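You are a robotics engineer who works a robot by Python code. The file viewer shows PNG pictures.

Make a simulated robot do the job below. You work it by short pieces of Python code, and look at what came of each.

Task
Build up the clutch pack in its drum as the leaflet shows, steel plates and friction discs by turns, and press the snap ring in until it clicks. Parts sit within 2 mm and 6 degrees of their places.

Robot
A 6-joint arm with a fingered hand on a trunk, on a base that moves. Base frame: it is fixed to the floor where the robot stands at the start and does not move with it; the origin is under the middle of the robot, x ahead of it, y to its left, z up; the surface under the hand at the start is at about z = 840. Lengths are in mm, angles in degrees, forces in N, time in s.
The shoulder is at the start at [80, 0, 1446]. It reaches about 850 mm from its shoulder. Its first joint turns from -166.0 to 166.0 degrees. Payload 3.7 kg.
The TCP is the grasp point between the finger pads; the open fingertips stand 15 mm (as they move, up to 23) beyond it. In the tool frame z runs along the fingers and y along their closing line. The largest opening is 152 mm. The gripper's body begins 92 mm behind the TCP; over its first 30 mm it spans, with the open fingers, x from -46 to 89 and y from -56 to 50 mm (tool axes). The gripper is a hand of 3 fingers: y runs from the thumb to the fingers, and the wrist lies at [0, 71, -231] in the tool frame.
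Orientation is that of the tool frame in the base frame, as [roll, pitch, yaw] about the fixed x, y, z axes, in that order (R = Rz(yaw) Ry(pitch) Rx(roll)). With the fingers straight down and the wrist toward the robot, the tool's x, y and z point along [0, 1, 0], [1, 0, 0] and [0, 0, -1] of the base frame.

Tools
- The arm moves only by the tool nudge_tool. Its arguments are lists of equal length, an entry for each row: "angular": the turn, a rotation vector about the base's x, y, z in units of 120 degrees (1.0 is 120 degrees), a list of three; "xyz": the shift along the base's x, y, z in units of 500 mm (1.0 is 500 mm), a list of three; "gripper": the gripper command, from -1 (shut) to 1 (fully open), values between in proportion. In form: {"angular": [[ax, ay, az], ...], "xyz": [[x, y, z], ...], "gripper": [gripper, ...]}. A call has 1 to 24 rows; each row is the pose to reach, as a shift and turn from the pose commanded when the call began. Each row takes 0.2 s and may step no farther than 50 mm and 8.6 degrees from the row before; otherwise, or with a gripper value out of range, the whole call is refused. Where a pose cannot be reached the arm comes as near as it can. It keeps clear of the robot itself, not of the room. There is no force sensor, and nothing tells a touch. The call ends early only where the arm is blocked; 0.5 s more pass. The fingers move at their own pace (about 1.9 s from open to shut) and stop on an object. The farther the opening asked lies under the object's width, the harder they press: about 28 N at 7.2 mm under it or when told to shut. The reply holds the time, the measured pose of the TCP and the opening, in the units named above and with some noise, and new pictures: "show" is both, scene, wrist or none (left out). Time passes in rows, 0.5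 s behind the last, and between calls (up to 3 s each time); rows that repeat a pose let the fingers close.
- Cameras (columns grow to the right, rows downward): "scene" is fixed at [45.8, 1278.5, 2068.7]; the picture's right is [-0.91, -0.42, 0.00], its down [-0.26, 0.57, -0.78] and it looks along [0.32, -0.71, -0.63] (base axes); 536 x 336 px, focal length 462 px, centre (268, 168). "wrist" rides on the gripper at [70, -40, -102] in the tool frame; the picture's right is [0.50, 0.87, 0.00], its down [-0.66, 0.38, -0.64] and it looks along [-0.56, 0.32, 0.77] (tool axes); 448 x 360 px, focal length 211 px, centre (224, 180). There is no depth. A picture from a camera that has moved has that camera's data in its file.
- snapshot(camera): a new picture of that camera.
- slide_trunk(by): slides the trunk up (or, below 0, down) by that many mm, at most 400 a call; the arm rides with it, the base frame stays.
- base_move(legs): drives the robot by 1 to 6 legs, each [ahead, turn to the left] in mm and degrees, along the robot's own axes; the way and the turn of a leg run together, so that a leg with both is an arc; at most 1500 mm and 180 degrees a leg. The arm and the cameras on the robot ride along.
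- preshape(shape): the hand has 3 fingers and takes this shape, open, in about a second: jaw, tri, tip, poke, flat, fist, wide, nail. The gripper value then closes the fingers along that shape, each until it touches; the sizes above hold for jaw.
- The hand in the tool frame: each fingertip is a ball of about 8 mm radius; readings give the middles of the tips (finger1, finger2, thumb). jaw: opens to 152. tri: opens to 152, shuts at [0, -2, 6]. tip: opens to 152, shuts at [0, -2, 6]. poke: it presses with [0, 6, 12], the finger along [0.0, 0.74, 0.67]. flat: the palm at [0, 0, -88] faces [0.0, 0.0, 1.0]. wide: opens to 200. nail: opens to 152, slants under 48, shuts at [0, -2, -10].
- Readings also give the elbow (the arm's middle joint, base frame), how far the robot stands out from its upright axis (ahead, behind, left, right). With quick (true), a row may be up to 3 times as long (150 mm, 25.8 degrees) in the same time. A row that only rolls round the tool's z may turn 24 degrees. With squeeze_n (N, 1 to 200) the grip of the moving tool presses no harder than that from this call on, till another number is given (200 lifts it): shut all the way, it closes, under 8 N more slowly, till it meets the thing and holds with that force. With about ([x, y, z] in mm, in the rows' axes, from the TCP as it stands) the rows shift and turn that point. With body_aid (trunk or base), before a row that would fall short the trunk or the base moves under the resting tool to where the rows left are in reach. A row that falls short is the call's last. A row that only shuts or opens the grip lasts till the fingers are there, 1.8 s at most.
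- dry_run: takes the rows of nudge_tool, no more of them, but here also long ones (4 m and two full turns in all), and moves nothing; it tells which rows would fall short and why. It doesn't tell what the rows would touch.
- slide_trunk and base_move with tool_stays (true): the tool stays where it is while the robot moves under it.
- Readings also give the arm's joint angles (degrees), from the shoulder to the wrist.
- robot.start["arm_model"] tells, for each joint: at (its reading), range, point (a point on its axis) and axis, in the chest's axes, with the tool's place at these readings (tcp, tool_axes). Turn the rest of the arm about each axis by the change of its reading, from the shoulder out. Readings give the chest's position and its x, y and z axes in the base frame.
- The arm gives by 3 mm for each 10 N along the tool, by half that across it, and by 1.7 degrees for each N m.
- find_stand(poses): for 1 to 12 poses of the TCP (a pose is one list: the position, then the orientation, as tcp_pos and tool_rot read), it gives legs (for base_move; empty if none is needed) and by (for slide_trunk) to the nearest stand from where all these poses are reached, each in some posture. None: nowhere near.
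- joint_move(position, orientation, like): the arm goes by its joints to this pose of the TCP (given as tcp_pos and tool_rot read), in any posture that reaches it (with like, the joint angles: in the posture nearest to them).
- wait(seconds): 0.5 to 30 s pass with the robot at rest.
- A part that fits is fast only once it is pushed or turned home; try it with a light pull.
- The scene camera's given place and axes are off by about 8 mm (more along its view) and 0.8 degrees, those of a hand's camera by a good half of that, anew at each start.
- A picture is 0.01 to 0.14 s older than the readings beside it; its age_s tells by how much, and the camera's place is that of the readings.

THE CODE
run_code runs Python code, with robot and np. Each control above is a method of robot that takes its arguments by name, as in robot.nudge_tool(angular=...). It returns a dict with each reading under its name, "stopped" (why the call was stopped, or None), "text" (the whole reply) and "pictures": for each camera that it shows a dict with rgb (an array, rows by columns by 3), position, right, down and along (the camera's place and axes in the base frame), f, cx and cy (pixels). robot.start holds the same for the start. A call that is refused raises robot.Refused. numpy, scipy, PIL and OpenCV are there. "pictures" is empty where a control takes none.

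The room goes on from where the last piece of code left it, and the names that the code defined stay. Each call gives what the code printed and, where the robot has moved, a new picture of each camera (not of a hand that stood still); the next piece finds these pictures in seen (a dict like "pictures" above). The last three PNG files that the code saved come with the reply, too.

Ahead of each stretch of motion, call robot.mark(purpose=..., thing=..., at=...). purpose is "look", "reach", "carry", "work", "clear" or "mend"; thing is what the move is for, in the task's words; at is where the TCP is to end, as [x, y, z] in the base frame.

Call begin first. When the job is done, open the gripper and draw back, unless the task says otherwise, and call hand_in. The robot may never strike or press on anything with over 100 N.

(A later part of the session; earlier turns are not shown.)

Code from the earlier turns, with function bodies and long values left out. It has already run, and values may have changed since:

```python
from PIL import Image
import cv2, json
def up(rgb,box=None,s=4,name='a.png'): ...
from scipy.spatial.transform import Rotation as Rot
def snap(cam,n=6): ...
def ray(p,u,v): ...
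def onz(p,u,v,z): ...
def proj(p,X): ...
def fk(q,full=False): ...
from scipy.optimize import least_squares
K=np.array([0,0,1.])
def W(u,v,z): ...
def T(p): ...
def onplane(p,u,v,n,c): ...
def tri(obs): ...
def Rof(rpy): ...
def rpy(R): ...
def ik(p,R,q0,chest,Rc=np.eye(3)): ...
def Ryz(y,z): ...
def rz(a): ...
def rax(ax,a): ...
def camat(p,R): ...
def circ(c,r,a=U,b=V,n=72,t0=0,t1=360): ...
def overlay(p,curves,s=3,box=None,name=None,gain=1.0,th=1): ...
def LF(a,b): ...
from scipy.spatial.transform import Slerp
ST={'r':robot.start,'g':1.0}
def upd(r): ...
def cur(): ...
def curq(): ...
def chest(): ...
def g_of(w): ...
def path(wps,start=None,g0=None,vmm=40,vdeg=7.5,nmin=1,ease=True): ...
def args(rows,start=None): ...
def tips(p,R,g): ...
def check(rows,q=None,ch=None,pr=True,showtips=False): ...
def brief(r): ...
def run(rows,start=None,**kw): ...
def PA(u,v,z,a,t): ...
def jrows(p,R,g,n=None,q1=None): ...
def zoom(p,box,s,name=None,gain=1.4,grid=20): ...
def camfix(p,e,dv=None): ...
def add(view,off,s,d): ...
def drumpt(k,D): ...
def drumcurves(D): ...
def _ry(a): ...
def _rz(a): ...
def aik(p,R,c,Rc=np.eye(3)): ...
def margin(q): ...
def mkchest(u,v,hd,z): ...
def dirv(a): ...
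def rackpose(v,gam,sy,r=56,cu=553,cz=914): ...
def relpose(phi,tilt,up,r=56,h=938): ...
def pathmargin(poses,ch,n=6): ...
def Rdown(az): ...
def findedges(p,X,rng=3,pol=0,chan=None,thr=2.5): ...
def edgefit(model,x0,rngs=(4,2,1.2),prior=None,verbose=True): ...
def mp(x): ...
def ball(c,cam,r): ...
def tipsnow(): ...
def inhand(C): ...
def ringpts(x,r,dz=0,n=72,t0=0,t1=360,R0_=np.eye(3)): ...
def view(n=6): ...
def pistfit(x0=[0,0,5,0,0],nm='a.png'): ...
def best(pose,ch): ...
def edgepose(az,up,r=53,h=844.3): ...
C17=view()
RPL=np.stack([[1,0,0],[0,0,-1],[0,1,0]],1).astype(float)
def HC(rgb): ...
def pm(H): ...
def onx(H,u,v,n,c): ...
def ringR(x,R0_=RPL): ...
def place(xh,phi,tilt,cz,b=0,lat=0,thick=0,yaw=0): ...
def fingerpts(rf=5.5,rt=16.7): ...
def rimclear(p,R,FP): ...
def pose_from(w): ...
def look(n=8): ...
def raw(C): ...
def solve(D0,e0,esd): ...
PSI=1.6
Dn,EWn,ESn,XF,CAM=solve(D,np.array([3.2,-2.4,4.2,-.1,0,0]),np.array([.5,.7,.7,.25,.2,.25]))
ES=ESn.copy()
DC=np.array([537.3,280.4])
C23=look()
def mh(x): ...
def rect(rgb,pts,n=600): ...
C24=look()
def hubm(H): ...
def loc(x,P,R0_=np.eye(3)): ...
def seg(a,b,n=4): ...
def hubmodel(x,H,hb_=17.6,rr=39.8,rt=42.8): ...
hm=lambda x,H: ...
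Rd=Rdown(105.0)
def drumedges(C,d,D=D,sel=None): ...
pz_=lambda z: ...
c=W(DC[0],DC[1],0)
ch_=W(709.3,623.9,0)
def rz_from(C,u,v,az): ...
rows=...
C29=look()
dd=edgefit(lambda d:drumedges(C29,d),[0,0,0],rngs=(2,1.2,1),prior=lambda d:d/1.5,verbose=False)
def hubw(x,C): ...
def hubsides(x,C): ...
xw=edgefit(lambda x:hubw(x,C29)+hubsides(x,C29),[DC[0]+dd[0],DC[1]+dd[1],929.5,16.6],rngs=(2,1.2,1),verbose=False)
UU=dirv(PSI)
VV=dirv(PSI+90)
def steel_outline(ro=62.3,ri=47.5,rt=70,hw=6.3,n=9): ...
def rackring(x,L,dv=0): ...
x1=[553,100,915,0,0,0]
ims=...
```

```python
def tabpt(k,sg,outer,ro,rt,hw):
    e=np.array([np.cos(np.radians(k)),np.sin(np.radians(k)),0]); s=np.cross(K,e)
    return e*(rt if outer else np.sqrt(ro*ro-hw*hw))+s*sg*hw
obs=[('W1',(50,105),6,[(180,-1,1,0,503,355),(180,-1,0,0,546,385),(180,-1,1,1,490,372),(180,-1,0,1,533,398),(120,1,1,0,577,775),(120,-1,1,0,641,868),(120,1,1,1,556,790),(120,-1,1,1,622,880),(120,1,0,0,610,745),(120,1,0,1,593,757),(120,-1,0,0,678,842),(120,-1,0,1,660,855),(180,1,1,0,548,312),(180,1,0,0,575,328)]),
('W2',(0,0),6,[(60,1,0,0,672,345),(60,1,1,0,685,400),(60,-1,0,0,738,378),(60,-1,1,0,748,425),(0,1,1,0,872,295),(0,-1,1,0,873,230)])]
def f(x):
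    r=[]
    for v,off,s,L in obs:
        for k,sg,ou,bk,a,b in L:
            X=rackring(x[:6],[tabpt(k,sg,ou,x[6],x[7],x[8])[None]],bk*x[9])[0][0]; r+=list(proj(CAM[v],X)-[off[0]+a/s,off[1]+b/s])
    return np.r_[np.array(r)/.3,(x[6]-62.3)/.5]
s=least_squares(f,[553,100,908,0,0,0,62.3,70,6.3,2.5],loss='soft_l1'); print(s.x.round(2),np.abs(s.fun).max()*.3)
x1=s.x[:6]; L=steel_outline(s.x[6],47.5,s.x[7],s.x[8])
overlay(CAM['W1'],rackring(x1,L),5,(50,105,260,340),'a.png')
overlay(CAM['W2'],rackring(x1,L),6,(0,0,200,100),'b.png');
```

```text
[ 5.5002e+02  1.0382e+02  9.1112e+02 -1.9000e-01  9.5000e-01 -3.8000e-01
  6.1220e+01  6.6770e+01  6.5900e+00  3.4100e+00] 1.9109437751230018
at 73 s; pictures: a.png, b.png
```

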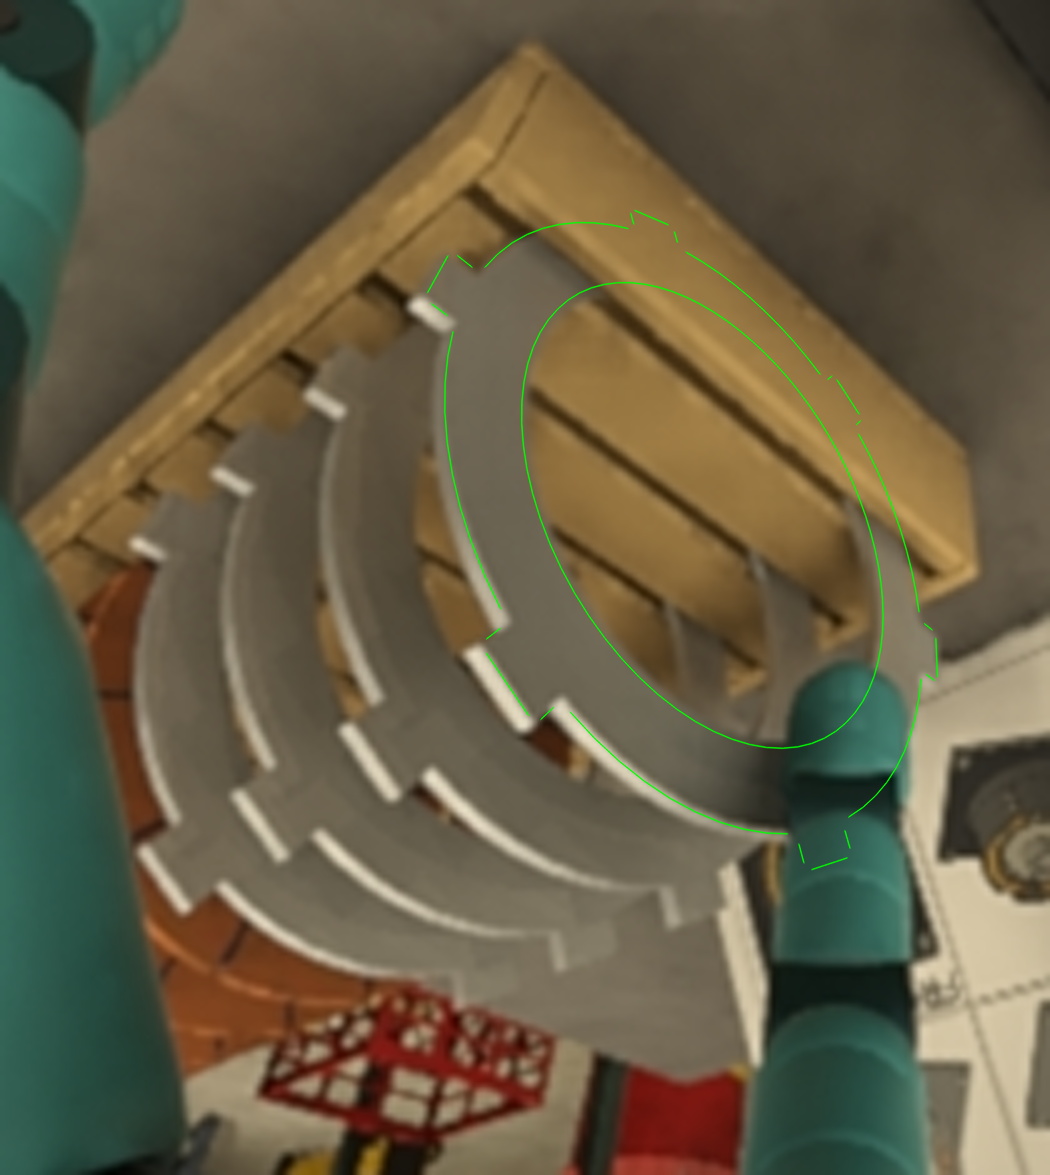

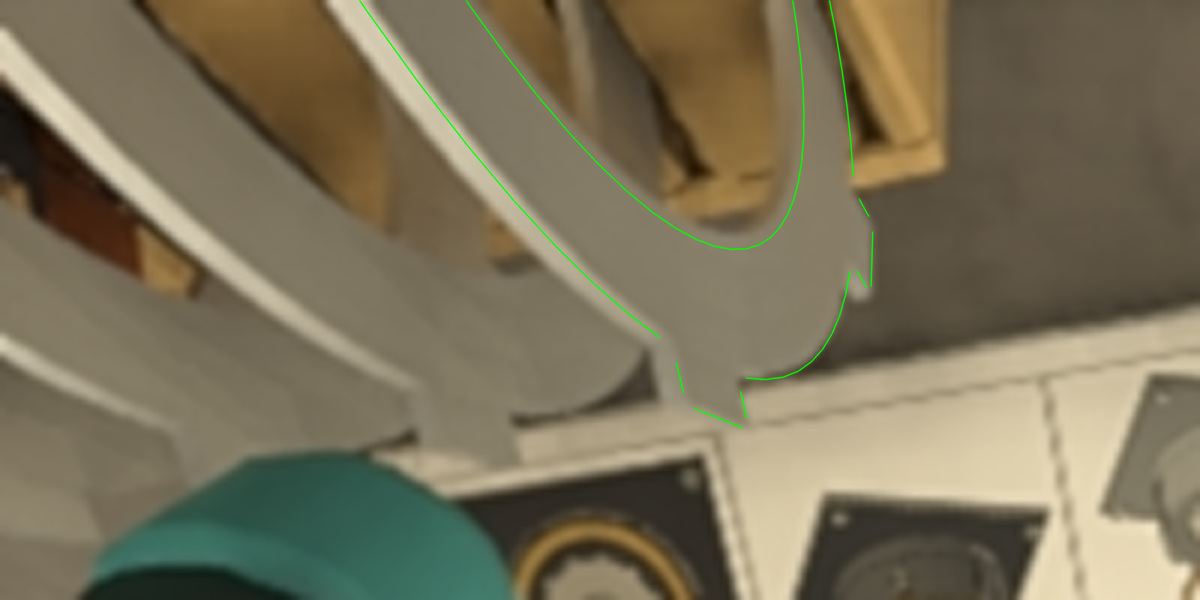

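```python
B=rackring(x1,[tabpt(120,1,1,61.2,66.8,6.6)[None]])[0][0]
for a,b in ((577,775),(428,868),(298,950),(184,1012)):
    o,d=ray(CAM['W1'],50+a/6,105+b/6); t=np.linalg.lstsq(np.stack([d,-VV],1),B-o,rcond=None)[0]; print(T(B+VV*t[1]).round(1),round(t[1],1))
c0,Rc0=chest()
def rackpose(c,gam=60,zc=60.5,ym=-5.0,lean=0):
    """c: the ring's mid-plane centre (base frame)"""
    R=rax(UU,lean)@Ryz(VV,np.sin(np.radians(gam))*UU-np.cos(np.radians(gam))*K); return c-R@np.array([0,ym,zc]),R
xnom=np.array([0,-5,60.5,0,0])
for back in (380,440,500):
  for dz_ in (0,40,80):
    ch=(c0-Rc0[:,0]*back+K*dz_,Rc0); rp=place(xnom,180+PSI,20,921,1.5); out=[]
    for v in (102,-10,-120,-190):
        g=rackpose(W(550,v,911)); m,mx,qs=pathmargin([(g[0]-g[1][:,2]*30,g[1]),g,(g[0]+K*45,g[1]),(rp[0]+K*40,rp[1]),rp],ch,4); out.append(round(float(m)))
        if v==102: q_=[qs[1].round(0).tolist(),qs[-1].round(0).tolist()] if qs else None
    print(back,dz_,out,q_,best(cur(),ch))
```

```text
[511.1 102.1 965.8] -0.0
[511.9  73.1 965.8] -29.0
[512.7  43.4 965.8] -58.7
[513.6  14.4 965.8] -87.7
380 0 [23, 23, 18, 11] [[72.0, -4.0, 117.0, -49.0, -65.0, -61.0], [46.0, -9.0, 98.0, -128.0, -36.0, -57.0]] (-1, [55, 49, 70, -45, -116, -104])
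380 40 [28, 28, 16, -98] [[72.0, -5.0, 109.0, -53.0, -59.0, -53.0], [46.0, -7.0, 87.0, -136.0, -42.0, -47.0]] (3, [55, 47, 66, -43, -112, -99])
380 80 [22, 22, 13, -98] [[72.0, -6.0, 100.0, -58.0, -54.0, -45.0], [46.0, -5.0, 75.0, -142.0, -49.0, -38.0]] (8, [55, 45, 60, -42, -107, -94])
440 0 [27, 25, 28, 23] [[61.0, -0.0, 112.0, -56.0, -73.0, -54.0], [38.0, -1.0, 90.0, -122.0, -43.0, -65.0]] (2, [50, 57, 53, -43, -113, -93])
440 40 [34, 32, 28, 21] [[61.0, -1.0, 105.0, -59.0, -68.0, -46.0], [38.0, 0.0, 79.0, -129.0, -48.0, -55.0]] (7, [50, 55, 47, -41, -108, -89])
440 80 [29, 29, 23, 14] [[61.0, -2.0, 96.0, -62.0, -64.0, -38.0], [38.0, 3.0, 66.0, -135.0, -55.0, -45.0]] (14, [50, 55, 39, -40, -101, -83])
500 0 [30, 28, 30, 30] [[51.0, 5.0, 106.0, -61.0, -80.0, -48.0], [31.0, 7.0, 80.0, -120.0, -49.0, -67.0]] (-99, None)
500 40 [35, 34, 36, 29] [[52.0, 4.0, 98.0, -63.0, -76.0, -41.0], [31.0, 9.0, 68.0, -126.0, -55.0, -57.0]] (-99, None)
500 80 [28, 28, 28, 22] [[52.0, 4.0, 90.0, -65.0, -72.0, -33.0], [31.0, 13.0, 53.0, -132.0, -62.0, -47.0]] (-99, None)
at 73 s; pictures: none, as the robot has not moved
```

```python
robot.mark(purpose='reach',thing='steel plate',at=rackpose(W(550,102.3,911))[0].tolist())
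r=upd(robot.slide_trunk(by=40)); brief(r)
r=upd(robot.base_move(legs=[[-440,0]])); brief(r); print(r['robot x, y, heading'])
C30=look(10); S30=snap('scene',8)
zoom(C30,(40,0,400,260),4,'a.png',1.2,0); up(S30['rgb'],(280,105,375,195),12,'b.png')
```

```text
t 74.3 stopped None uvz [ 536.5  279.7 1039. ] rot [180.0, -0.2, 172.5] w 69.3 q [100.4, 35.3, 0.0, 98.3, -31.8, -104.2, -143.9] chest [256.4, 369.8, 1373.6]
t 77.5 stopped None uvz [ 441.7 -153.8 1038.7] rot [-180.0, -0.2, 172.7] w 69.3 q [100.4, 35.4, 0.0, 98.3, -31.8, -104.2, -143.9] chest [2.5, 4.3, 1372.6]
[1.6, 5.3, 55.4]
at 77 s; pictures: scene, wrist, a.png, b.png
```

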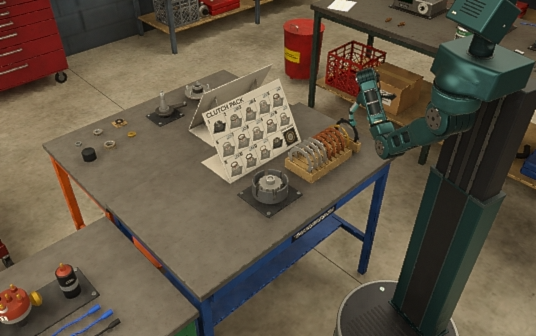

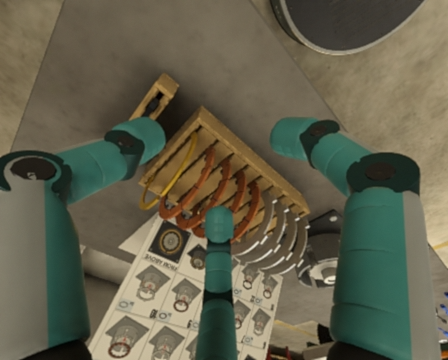

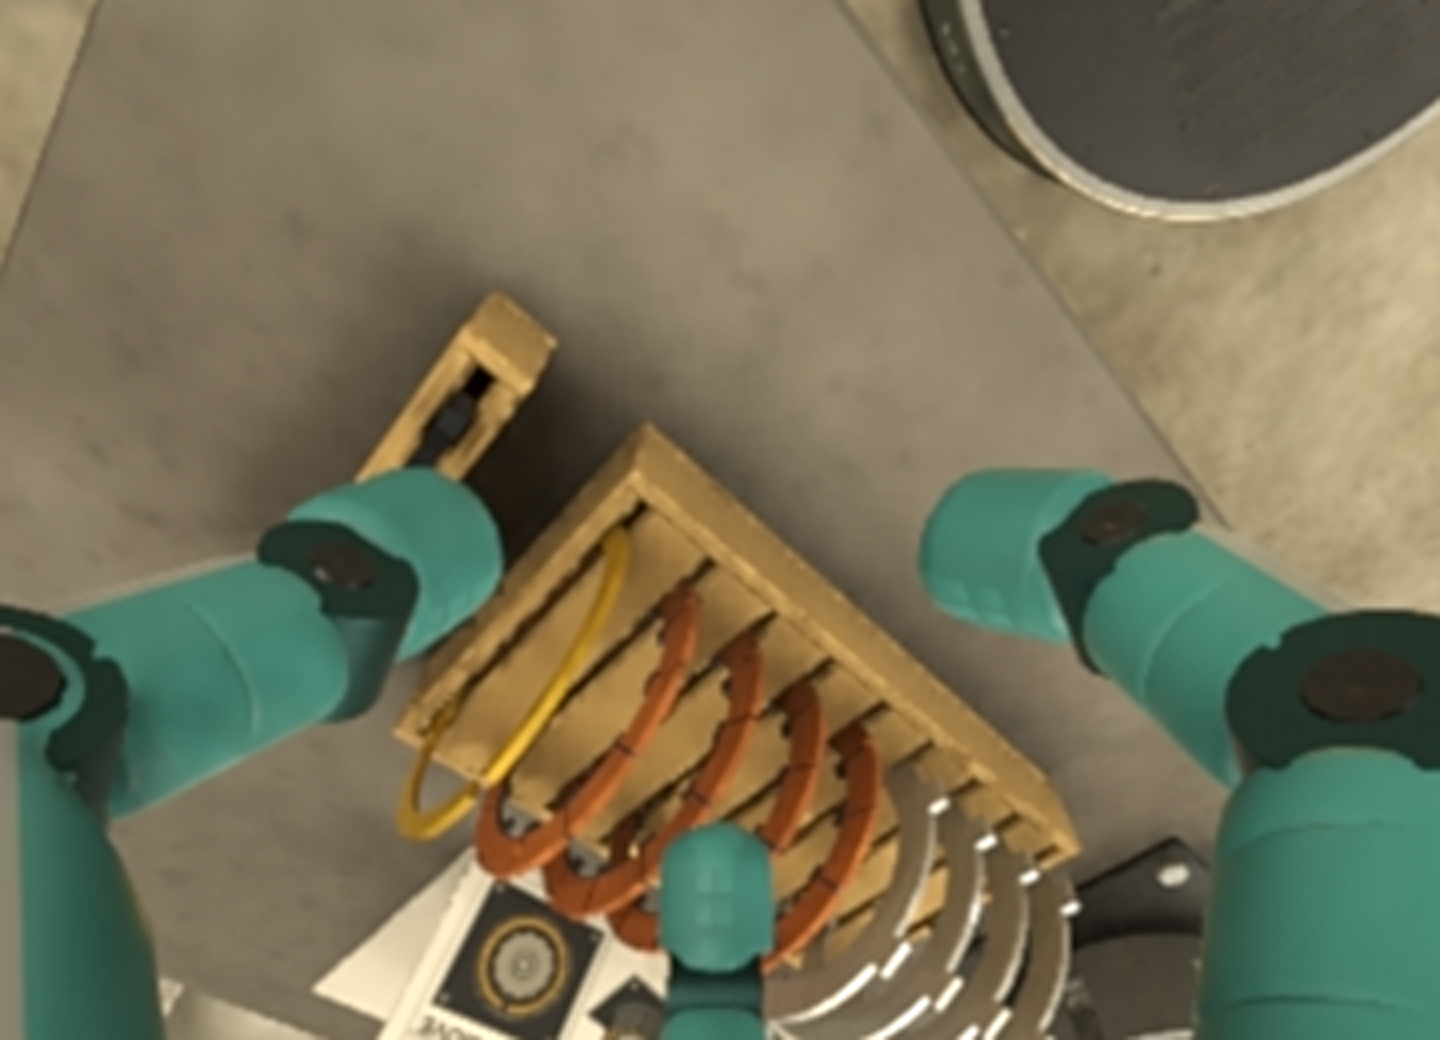

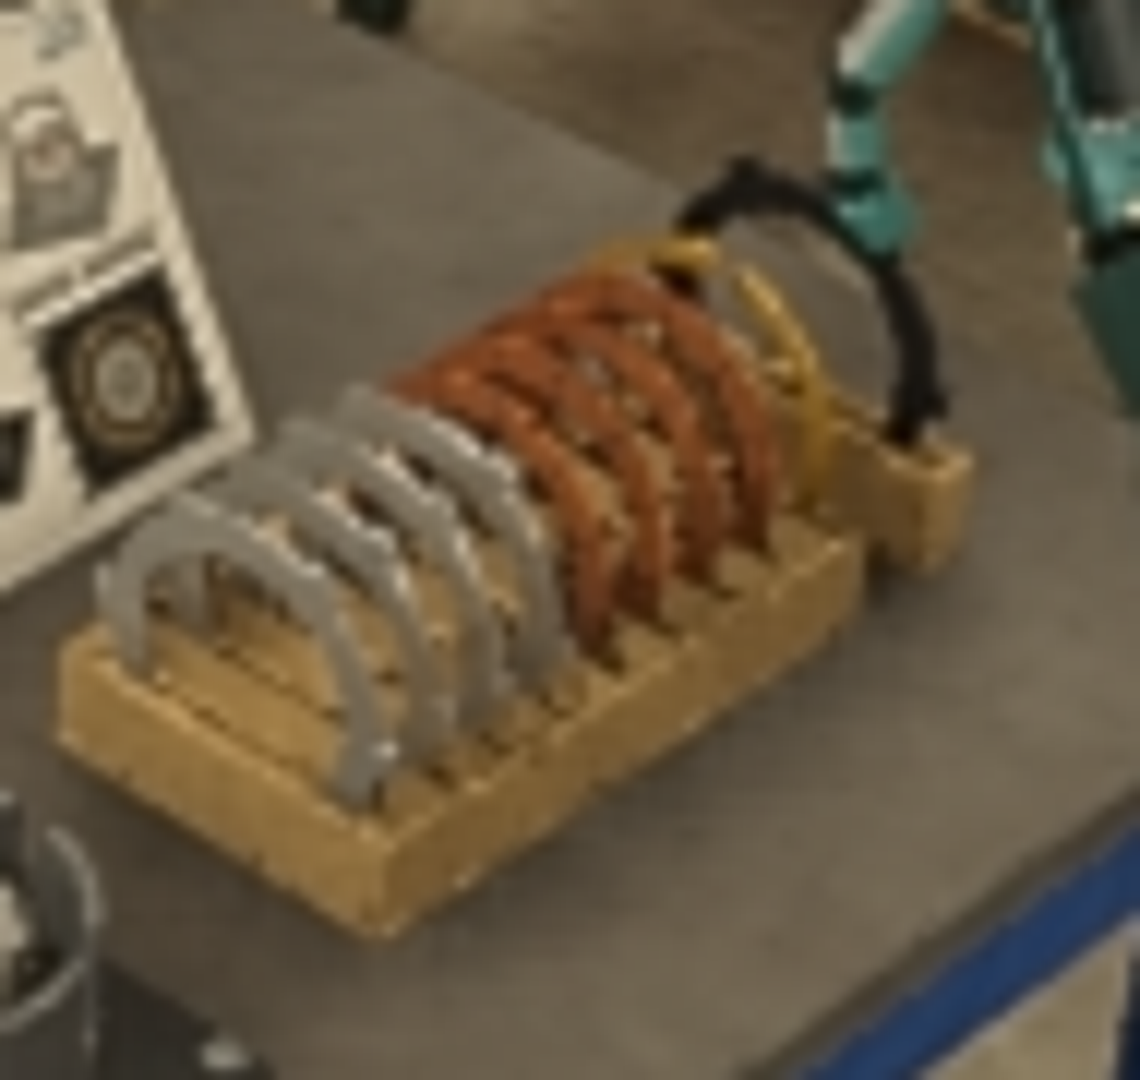

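```python
def slotc(i,z=911,dv=0): return W(550,102.3,z)-VV*(29.3*i-dv)
def rcirc(c,r,n=72,t0=0,t1=360): return circ(c,r,UU,K,n,t0,t1)
cv=[rcirc(slotc(i,dv=-1.5),61.3,t0=-25,t1=205) for i in range(9)]
overlay(C30,cv,7,(130,95,320,285),'a.png',1.3)
Sc=camfix(S30,ES)
overlay(Sc,[rcirc(slotc(i,dv=1.5),61.3,t0=-25,t1=205) for i in (0,3,4,7,8,10)],12,(280,105,375,195),'b.png',1.3)
for nm,(a,b) in dict(h1=(497,293),h2=(556,343)).items(): print(nm,T(onz(C30,40+a/4,b/4,840)).round(1))
for nm,(a,b) in dict(h1=(459,345),h2=(525,392),tab=(457,420)).items(): print(nm,T(onz(C30,40+a/4,b/4,884 if nm!='tab' else 916)).round(1))
```

```text
h1 [ 486.  -213.5  840. ]
h2 [ 484.9 -190.7  840. ]
h1 [ 489.8 -212.5  884. ]
h2 [ 487.3 -191.4  884. ]
tab [ 492.7 -201.9  916. ]
at 77 s; pictures: a.png, b.png
```

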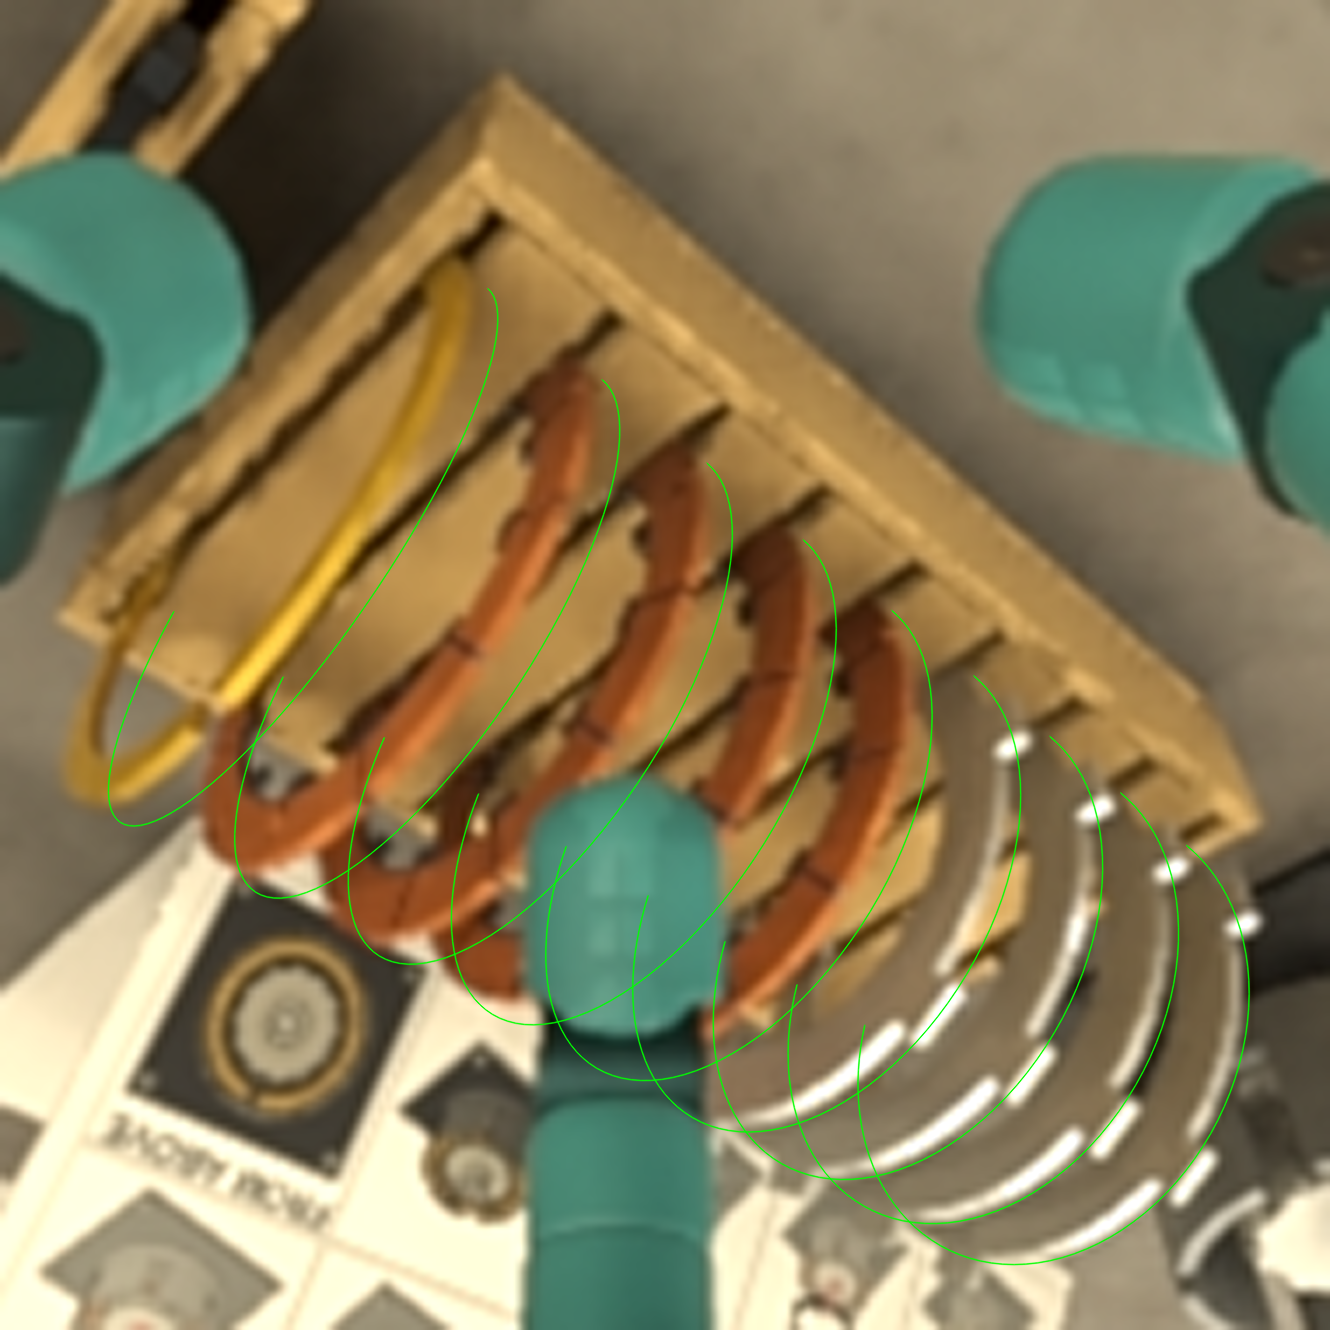

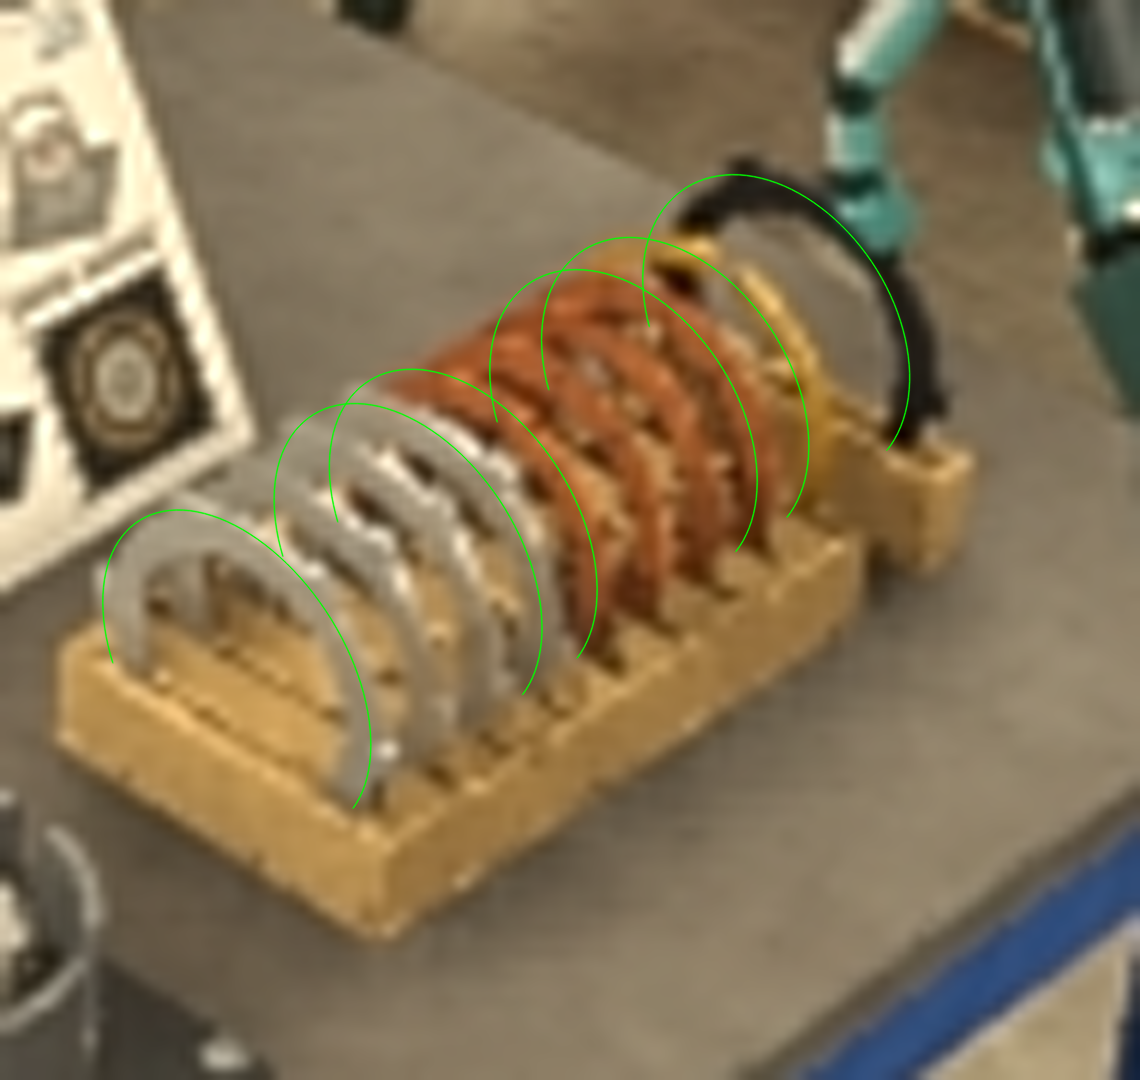

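```python
A1=[(518,378),(390,483),(279,576),(179,659)]; A2=[(1243,922),(1170,868),(1096,809),(1013,745)]
B1=[(599,828),(444,915),(312,990),(198,1052)]; B2=[(1193,1177),(1116,1127),(1031,1075),(941,1015)]
for L1_,L2_ in ((A1,A2),(B1,B2)):
    for a,b in zip(L1_,L2_):
        X,e=tri([(CAM['W1'],50+a[0]/6,105+a[1]/6),(C30,130+b[0]/7,95+b[1]/7)]); print(T(X).round(1),e)
def slotc(i,z=910,dv=0): return W(549.5,101.5,z)-VV*(30.0*i-dv)
red=[1,-1,0]
for i in (4,5,6,7):
    x=edgefit(lambda x:[(C30,rcirc(slotc(i,x[0],x[1])+UU*x[2],61.0,t0=20 if i==7 else 100,t1=195,n=40),0,[1,-1,0])],[909,2,0],rngs=(2.5,1.5,1),prior=lambda x:[x[2]/1.,(x[0]-909)/2])
cv=[rcirc(slotc(i,dv=1.5),62.3 if i<4 else 61,t0=-25,t1=205) for i in range(9)]
overlay(C30,cv,7,(130,95,320,285),'a.png',1.3);
```

```text
[487.   97.6 914.5] [[0.1, 0.1], [0.0, -0.0]]
[488.   67.4 914.5] [[0.4, 0.5], [0.2, -0.2]]
[488.6  37.6 914.8] [[0.3, 0.3], [0.2, -0.2]]
[489.3   7.4 915.1] [[0.3, 0.4], [0.2, -0.2]]
[518.4  98.1 967.6] [[0.1, 0.2], [0.0, -0.1]]
[518.8  68.1 967.6] [[0.0, 0.1], [0.0, -0.0]]
[519.6  38.2 967.8] [[0.1, 0.2], [0.1, -0.1]]
[519.9   8.5 967.5] [[0.0, 0.1], [0.0, -0.1]]
fit [ 9.1027e+02 -2.6800e+00  4.6000e-01] sd [1.45 1.39 0.9 ] n [41] mad 0.12
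fit [ 9.0991e+02 -2.1000e+00  5.0000e-01] sd [1.7  1.25 0.95] n [27] mad 0.11
fit [909.66  -1.54   1.03] sd [2.07 1.25 1.17] n [29] mad 0.14
fit [908.76  -1.16   1.03] sd [0.84 0.53 0.86] n [38] mad 0.13
at 77 s; pictures: a.png
```

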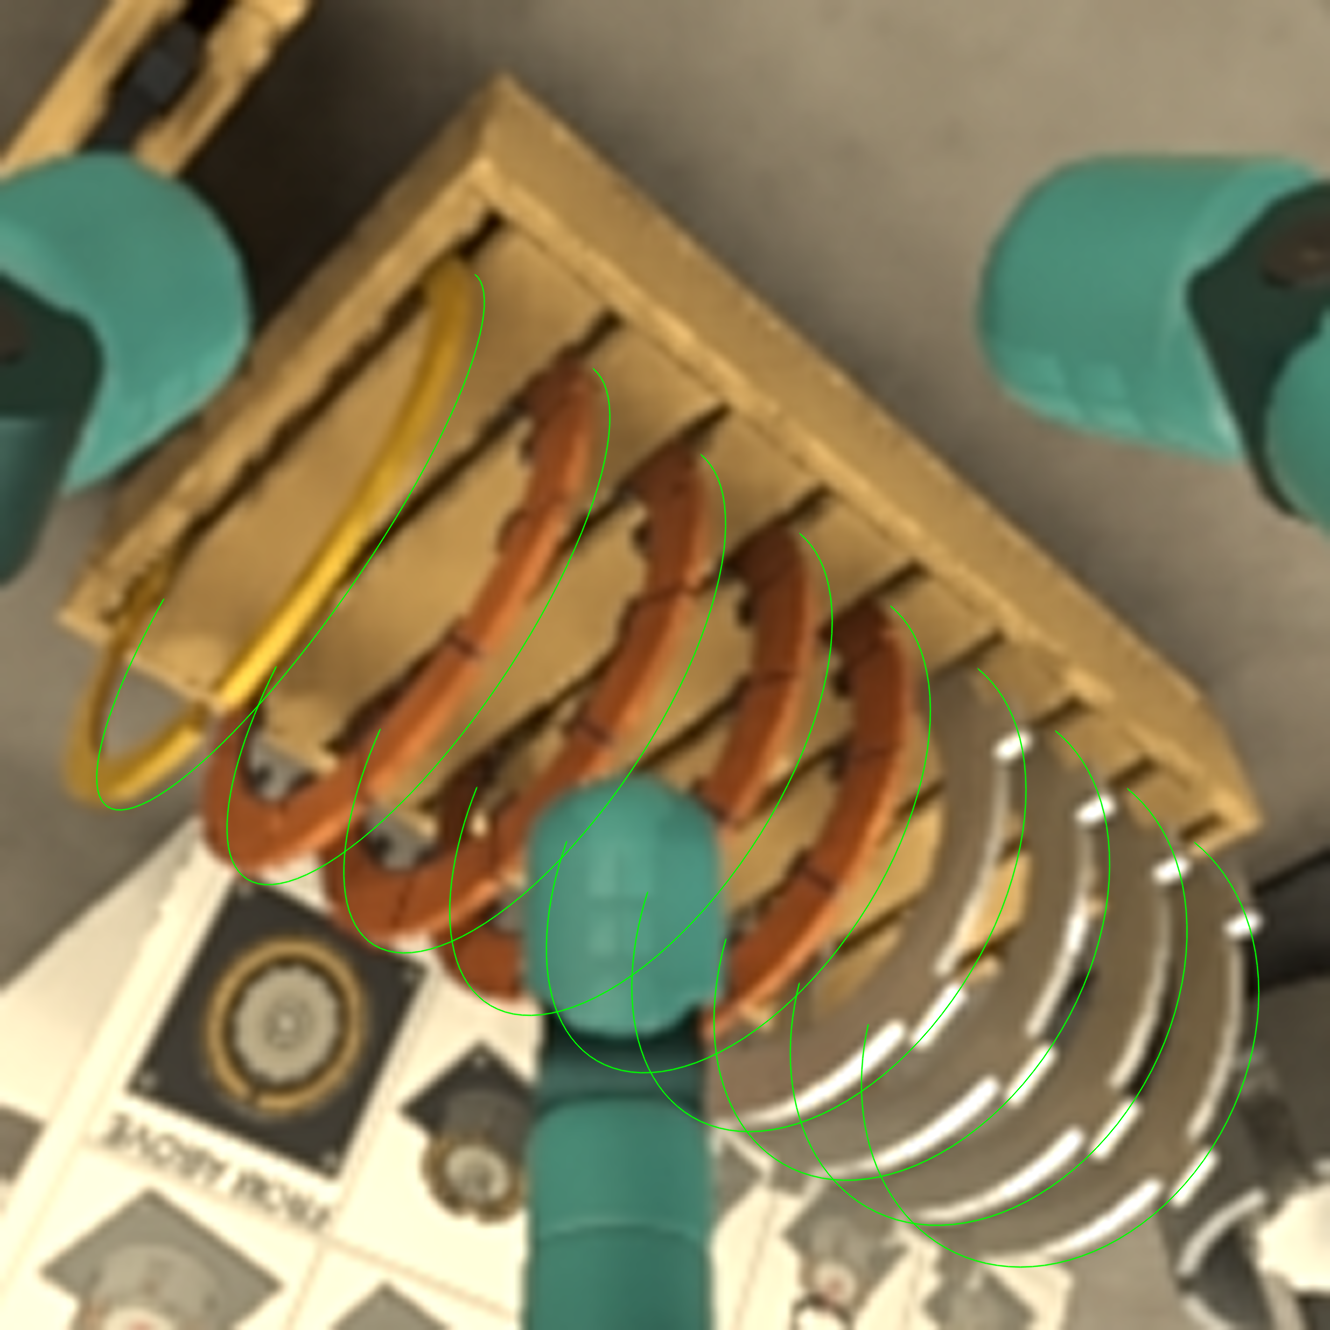

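```python
def slotc(i,z=908,dv=0): return W(552.5,99.3,z)-VV*(30.0*i-dv)
def rackpose(c,gam=60,zc=61.3,ym=-4.8,lean=0):
    R=rax(UU,lean)@Ryz(VV,np.sin(np.radians(gam))*UU-np.cos(np.radians(gam))*K); return c-R@np.array([0,ym,zc]),R
pg,Rg=rackpose(slotc(0)); zv=Rg[:,2]; pre=pg-zv*26
p_,R_=C30['tcp']; sl=Slerp([0,1],Rot.from_matrix([R_,Rg]))
rows=path([(W(440,-20,1012),sl(.5).as_matrix(),g_of(30)),(pre-zv*22-VV*10,sl(.95).as_matrix(),g_of(17)),(pre,Rg,g_of(17))],start=(p_,R_))
o=check(rows,pr=False); print(len(rows),max(e for q,e in o),min(margin(q) for q,e in o),o[-1][0].round(0))
def axisdist(p,R,g): X=T(p+fingerpts(*[8+38*(g+1)*1]*2)@R.T); return np.hypot(X[:,0]-553,X[:,2]-908).min()
print([round(axisdist(*r_)) for r_ in rows])
r=run(rows,start=(p_,R_)); print(r['fingertips'])
C31=look()
LS=steel_outline(62.5,48,68.6,6.7)
cv=[]
for i in (0,1): cv+=rackring(np.r_[T(slotc(i,dv=-1.5)),0,0,0],LS)
overlay(C31,cv+[(ball(t,C31,8),(255,0,0)) for t in tipsnow()],5,(110,0,350,260),'a.png',1.2);
```

```text
9 8.479503438460651e-12 10.22523941352064 [ 60.  -4. 110. -59. -70. -48.]
[142, 144, 142, 139, 133, 127, 115, 94, 75]
t 79.8 stopped None uvz [473.9 104.3 951.7] rot [179.7, 60.3, 159.2] w 15.3 q [59.3, -4.8, 0.0, 110.6, -58.7, -70.7, -47.2] chest [3.2, 4.9, 1372.5]
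[[13.7, 7.5, 5.3], [-14.4, 9.0, 6.2], [0.1, -15.5, 5.9]]
at 80 s; pictures: scene, wrist, a.png
```

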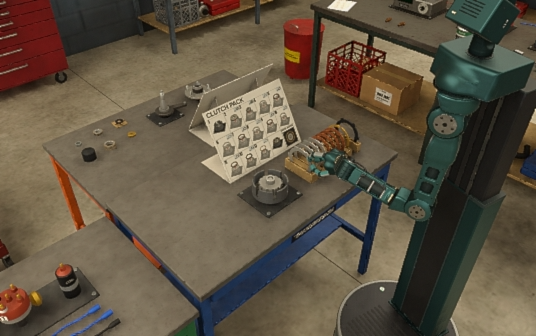

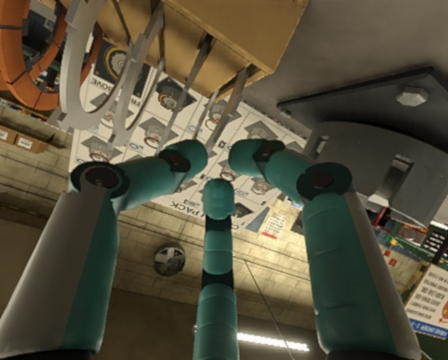

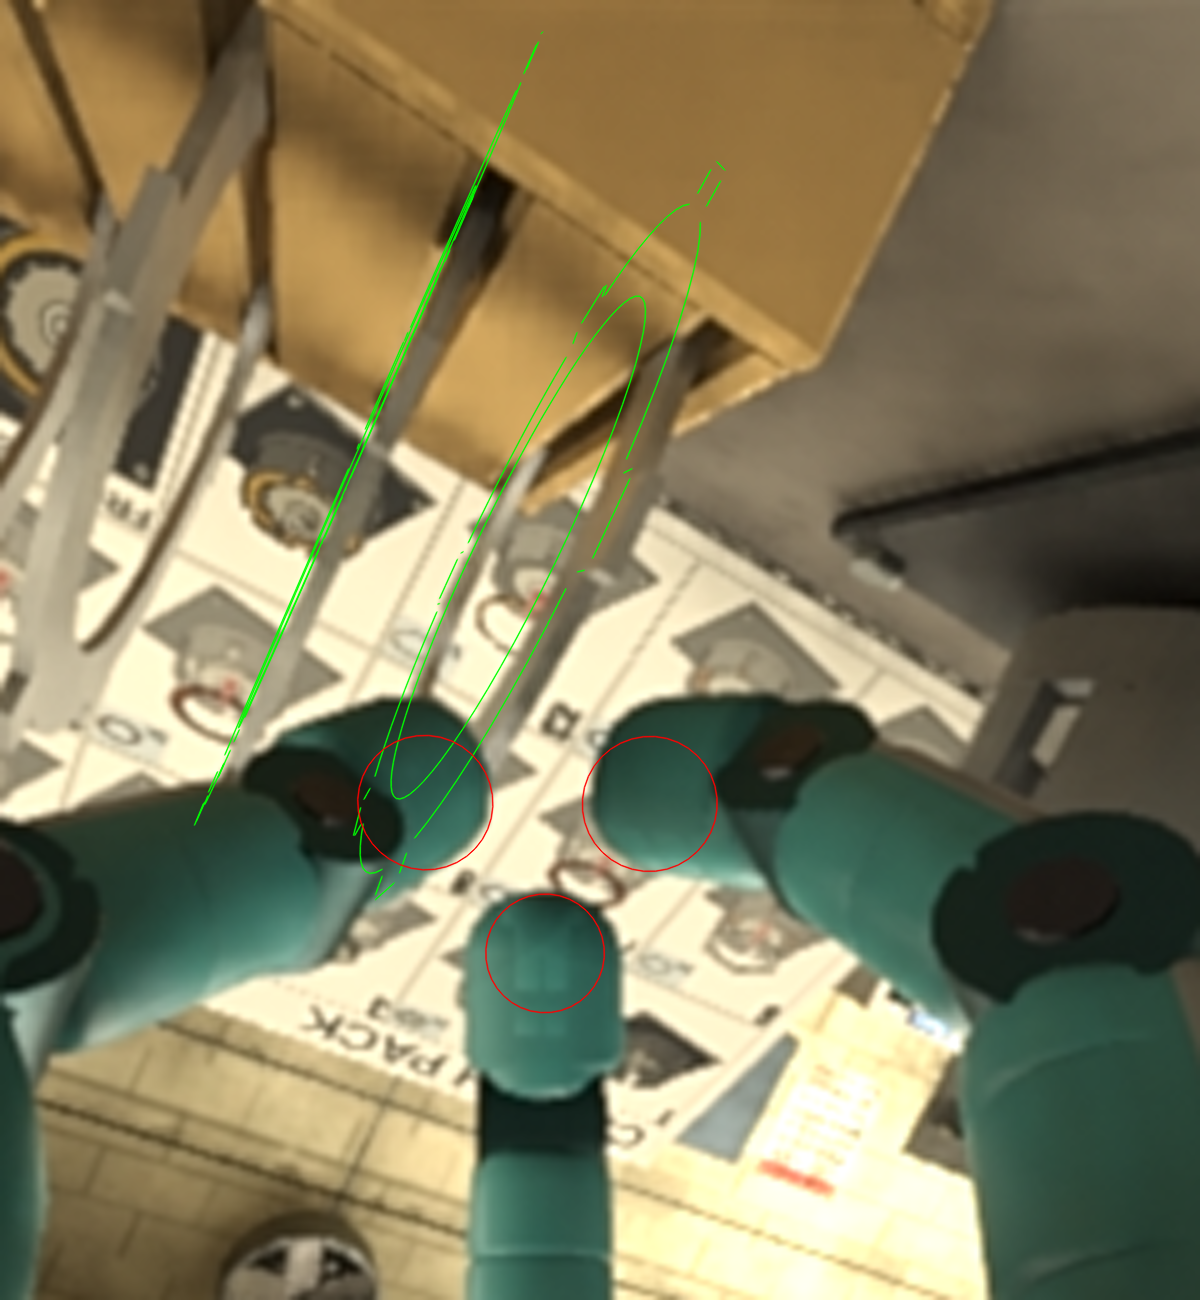

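```python
pg,Rg=rackpose(slotc(0),ym=-4.0); zv=Rg[:,2]; g=g_of(17)
rows=[(pg-zv*d_,Rg,g) for d_ in (22,13,5,0)]+[(pg,Rg,-1)]*2
r=run(rows,start=C31['tcp']); print(r['fingertips'],T(pg))
C32=look(); print(T(C32['tcp'][0]))
cv=[]
for i in (0,1): cv+=rackring(np.r_[T(slotc(i,dv=-1.5)),0,0,0],LS)
overlay(C32,cv+[(ball(t,C32,8),(255,0,0)) for t in tipsnow()],5,(110,0,350,260),'a.png',1.2);
```

```text
t 82.3 stopped None uvz [502.  101.3 940. ] rot [-179.8, 59.8, 159.1] w 2.0 q [61.3, -0.6, 0.0, 103.2, -59.2, -68.1, -45.6] chest [3.5, 5.3, 1372.5]
[[4.0, 2.0, 3.2], [-3.2, 1.0, 2.9], [-0.2, -11.1, 6.8]] [499.32165416 101.81615445 938.65      ]
[502.42464929 100.78546603 939.630505  ]
at 82 s; pictures: scene, wrist, a.png
```

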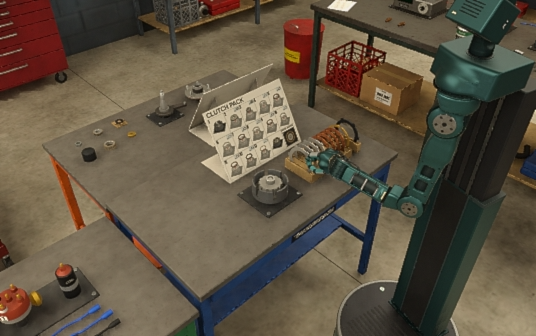

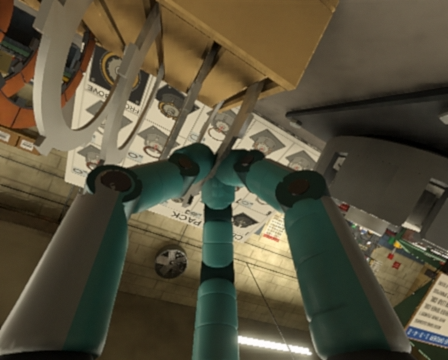

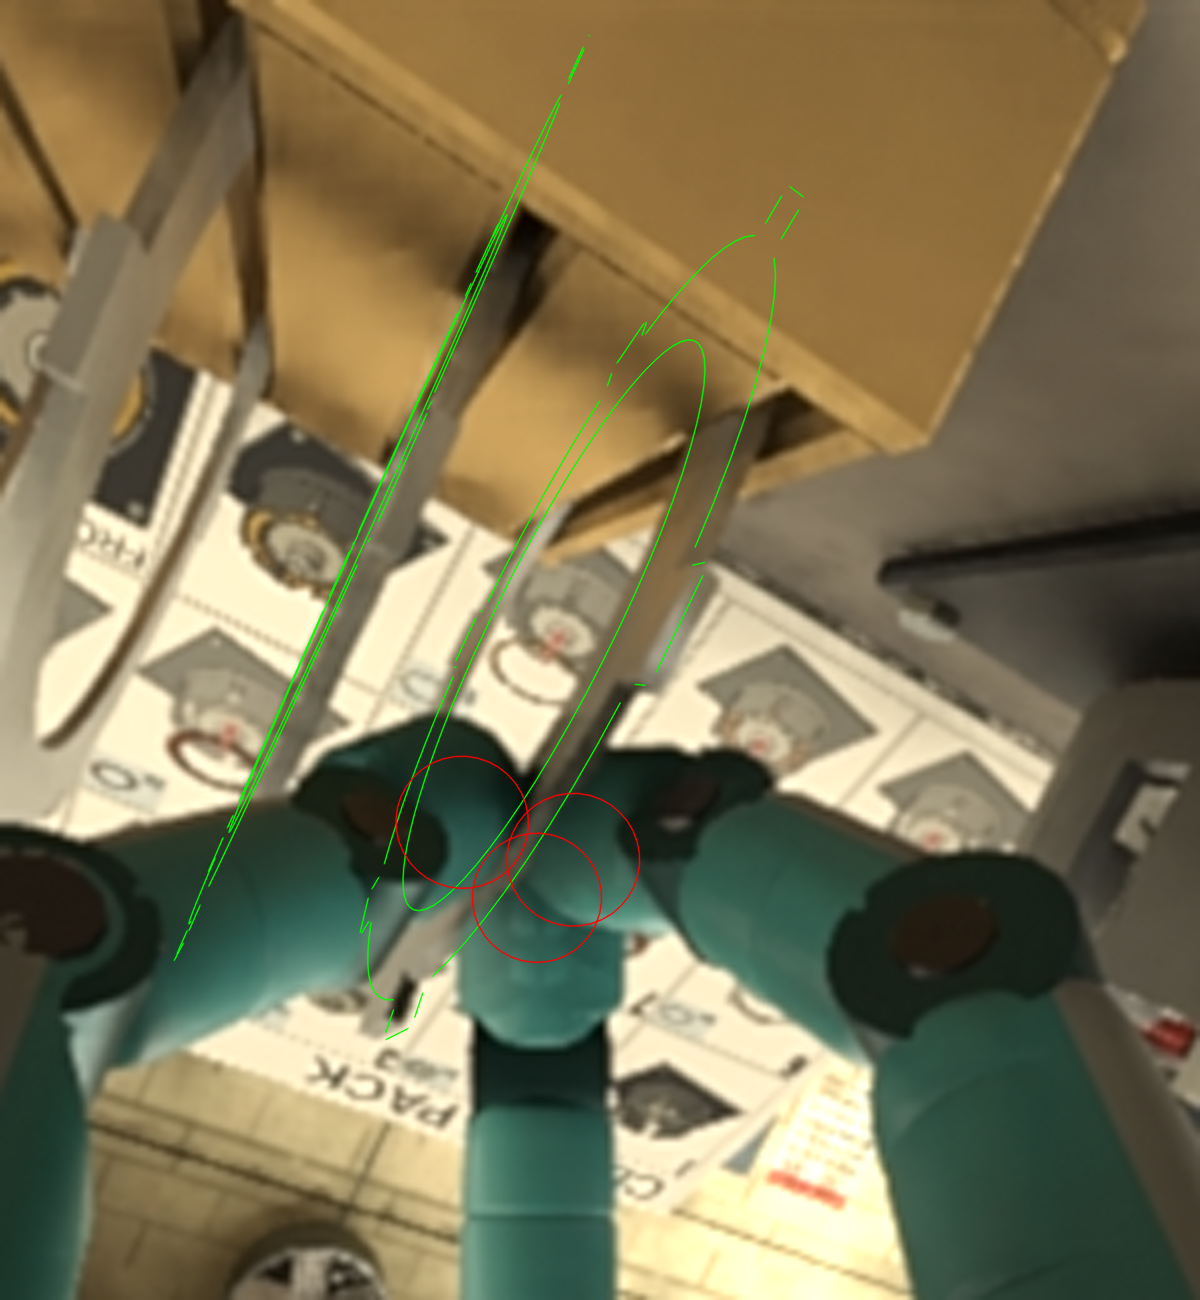

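```python
robot.mark(purpose='carry',thing='steel plate',at=place(xnom,180+PSI,20,921,1.5)[0].tolist())
rows=[(pg+K*h,Rg,-1) for h in (5,16,32,48,56)]
r=run(rows,start=ST['cmd']); print(r['fingertips'])
C33=look(); H=HC(C33['rgb'])
def handring(x,L,dz=0): return [loc(x,l+K*dz,RPL) for l in L]
x0=[0,-5.5,59,0,0,30]
overlay(H,handring(x0,LS),6,(150,20,320,230),'a.png',1.2);
```

```text
t 83.8 stopped None uvz [503.4 101.2 995.4] rot [-179.8, 59.7, 159.1] w 1.7 q [61.4, 1.4, 0.0, 113.5, -55.5, -74.7, -56.7] chest [3.5, 5.0, 1372.5]
[[4.0, 2.0, 3.2], [-3.0, 2.0, 3.0], [-0.2, -11.1, 6.8]]
at 84 s; pictures: scene, wrist, a.png
```

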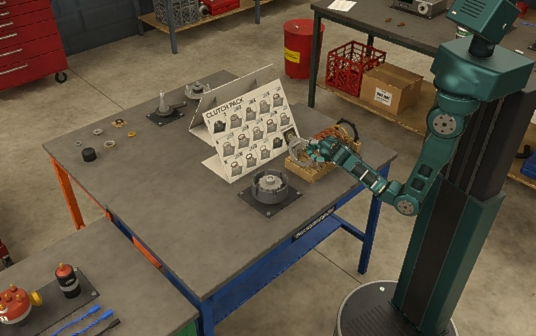

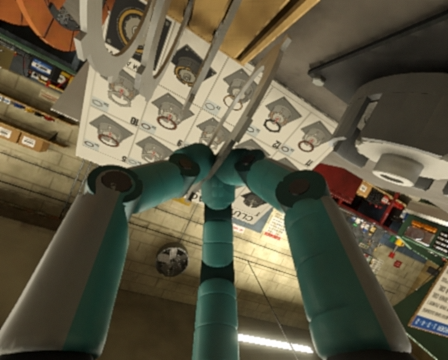

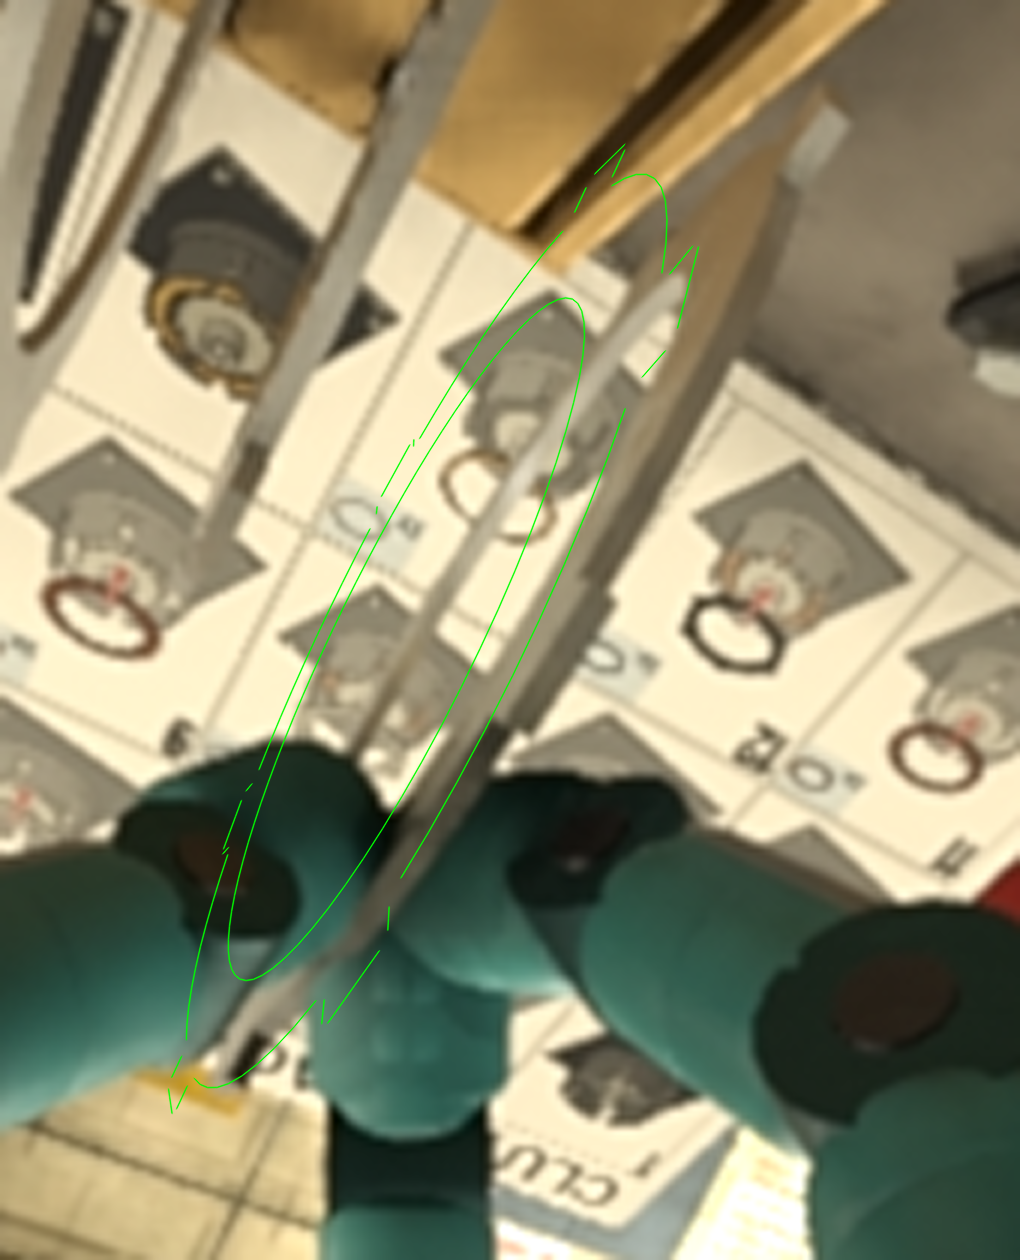

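```python
def fitpts(H,pts,x0,off,s,ro=62.5,rt=68.6,hw=6.7,th=3.0,prior=None):
    def f(x):
        r=[]
        for k,sg,ou,bk,a,b in pts: r+=list(proj(H,loc(x,tabpt(k,sg,ou,ro,rt,hw)+K*bk*th,RPL))-[off[0]+a/s,off[1]+b/s])
        return np.r_[np.array(r)/.4,prior(x) if prior else []]
    s_=least_squares(f,x0,loss='soft_l1'); print(s_.x.round(2),(np.abs(s_.fun).max()*.4).round(1)); return s_.x
pts=[(60,-1,1,0,590,578),(60,-1,1,1,613,597),(60,1,1,1,530,735),(60,1,1,0,505,728),(0,-1,1,0,832,103),(0,-1,1,1,850,122),(0,1,1,1,803,188),(0,1,1,0,786,170),(120,-1,1,0,228,1075),(120,-1,1,1,246,1084)]
xs1=fitpts(H,pts,[0,0,59,-8,0,0],(150,20),6)
overlay(H,handring(xs1,LS),6,(150,20,320,230),'a.png',1.2);
```

```text
[ 6.65  2.11 61.4  -8.24 -1.37  6.47] 6.6
at 84 s; pictures: a.png
```

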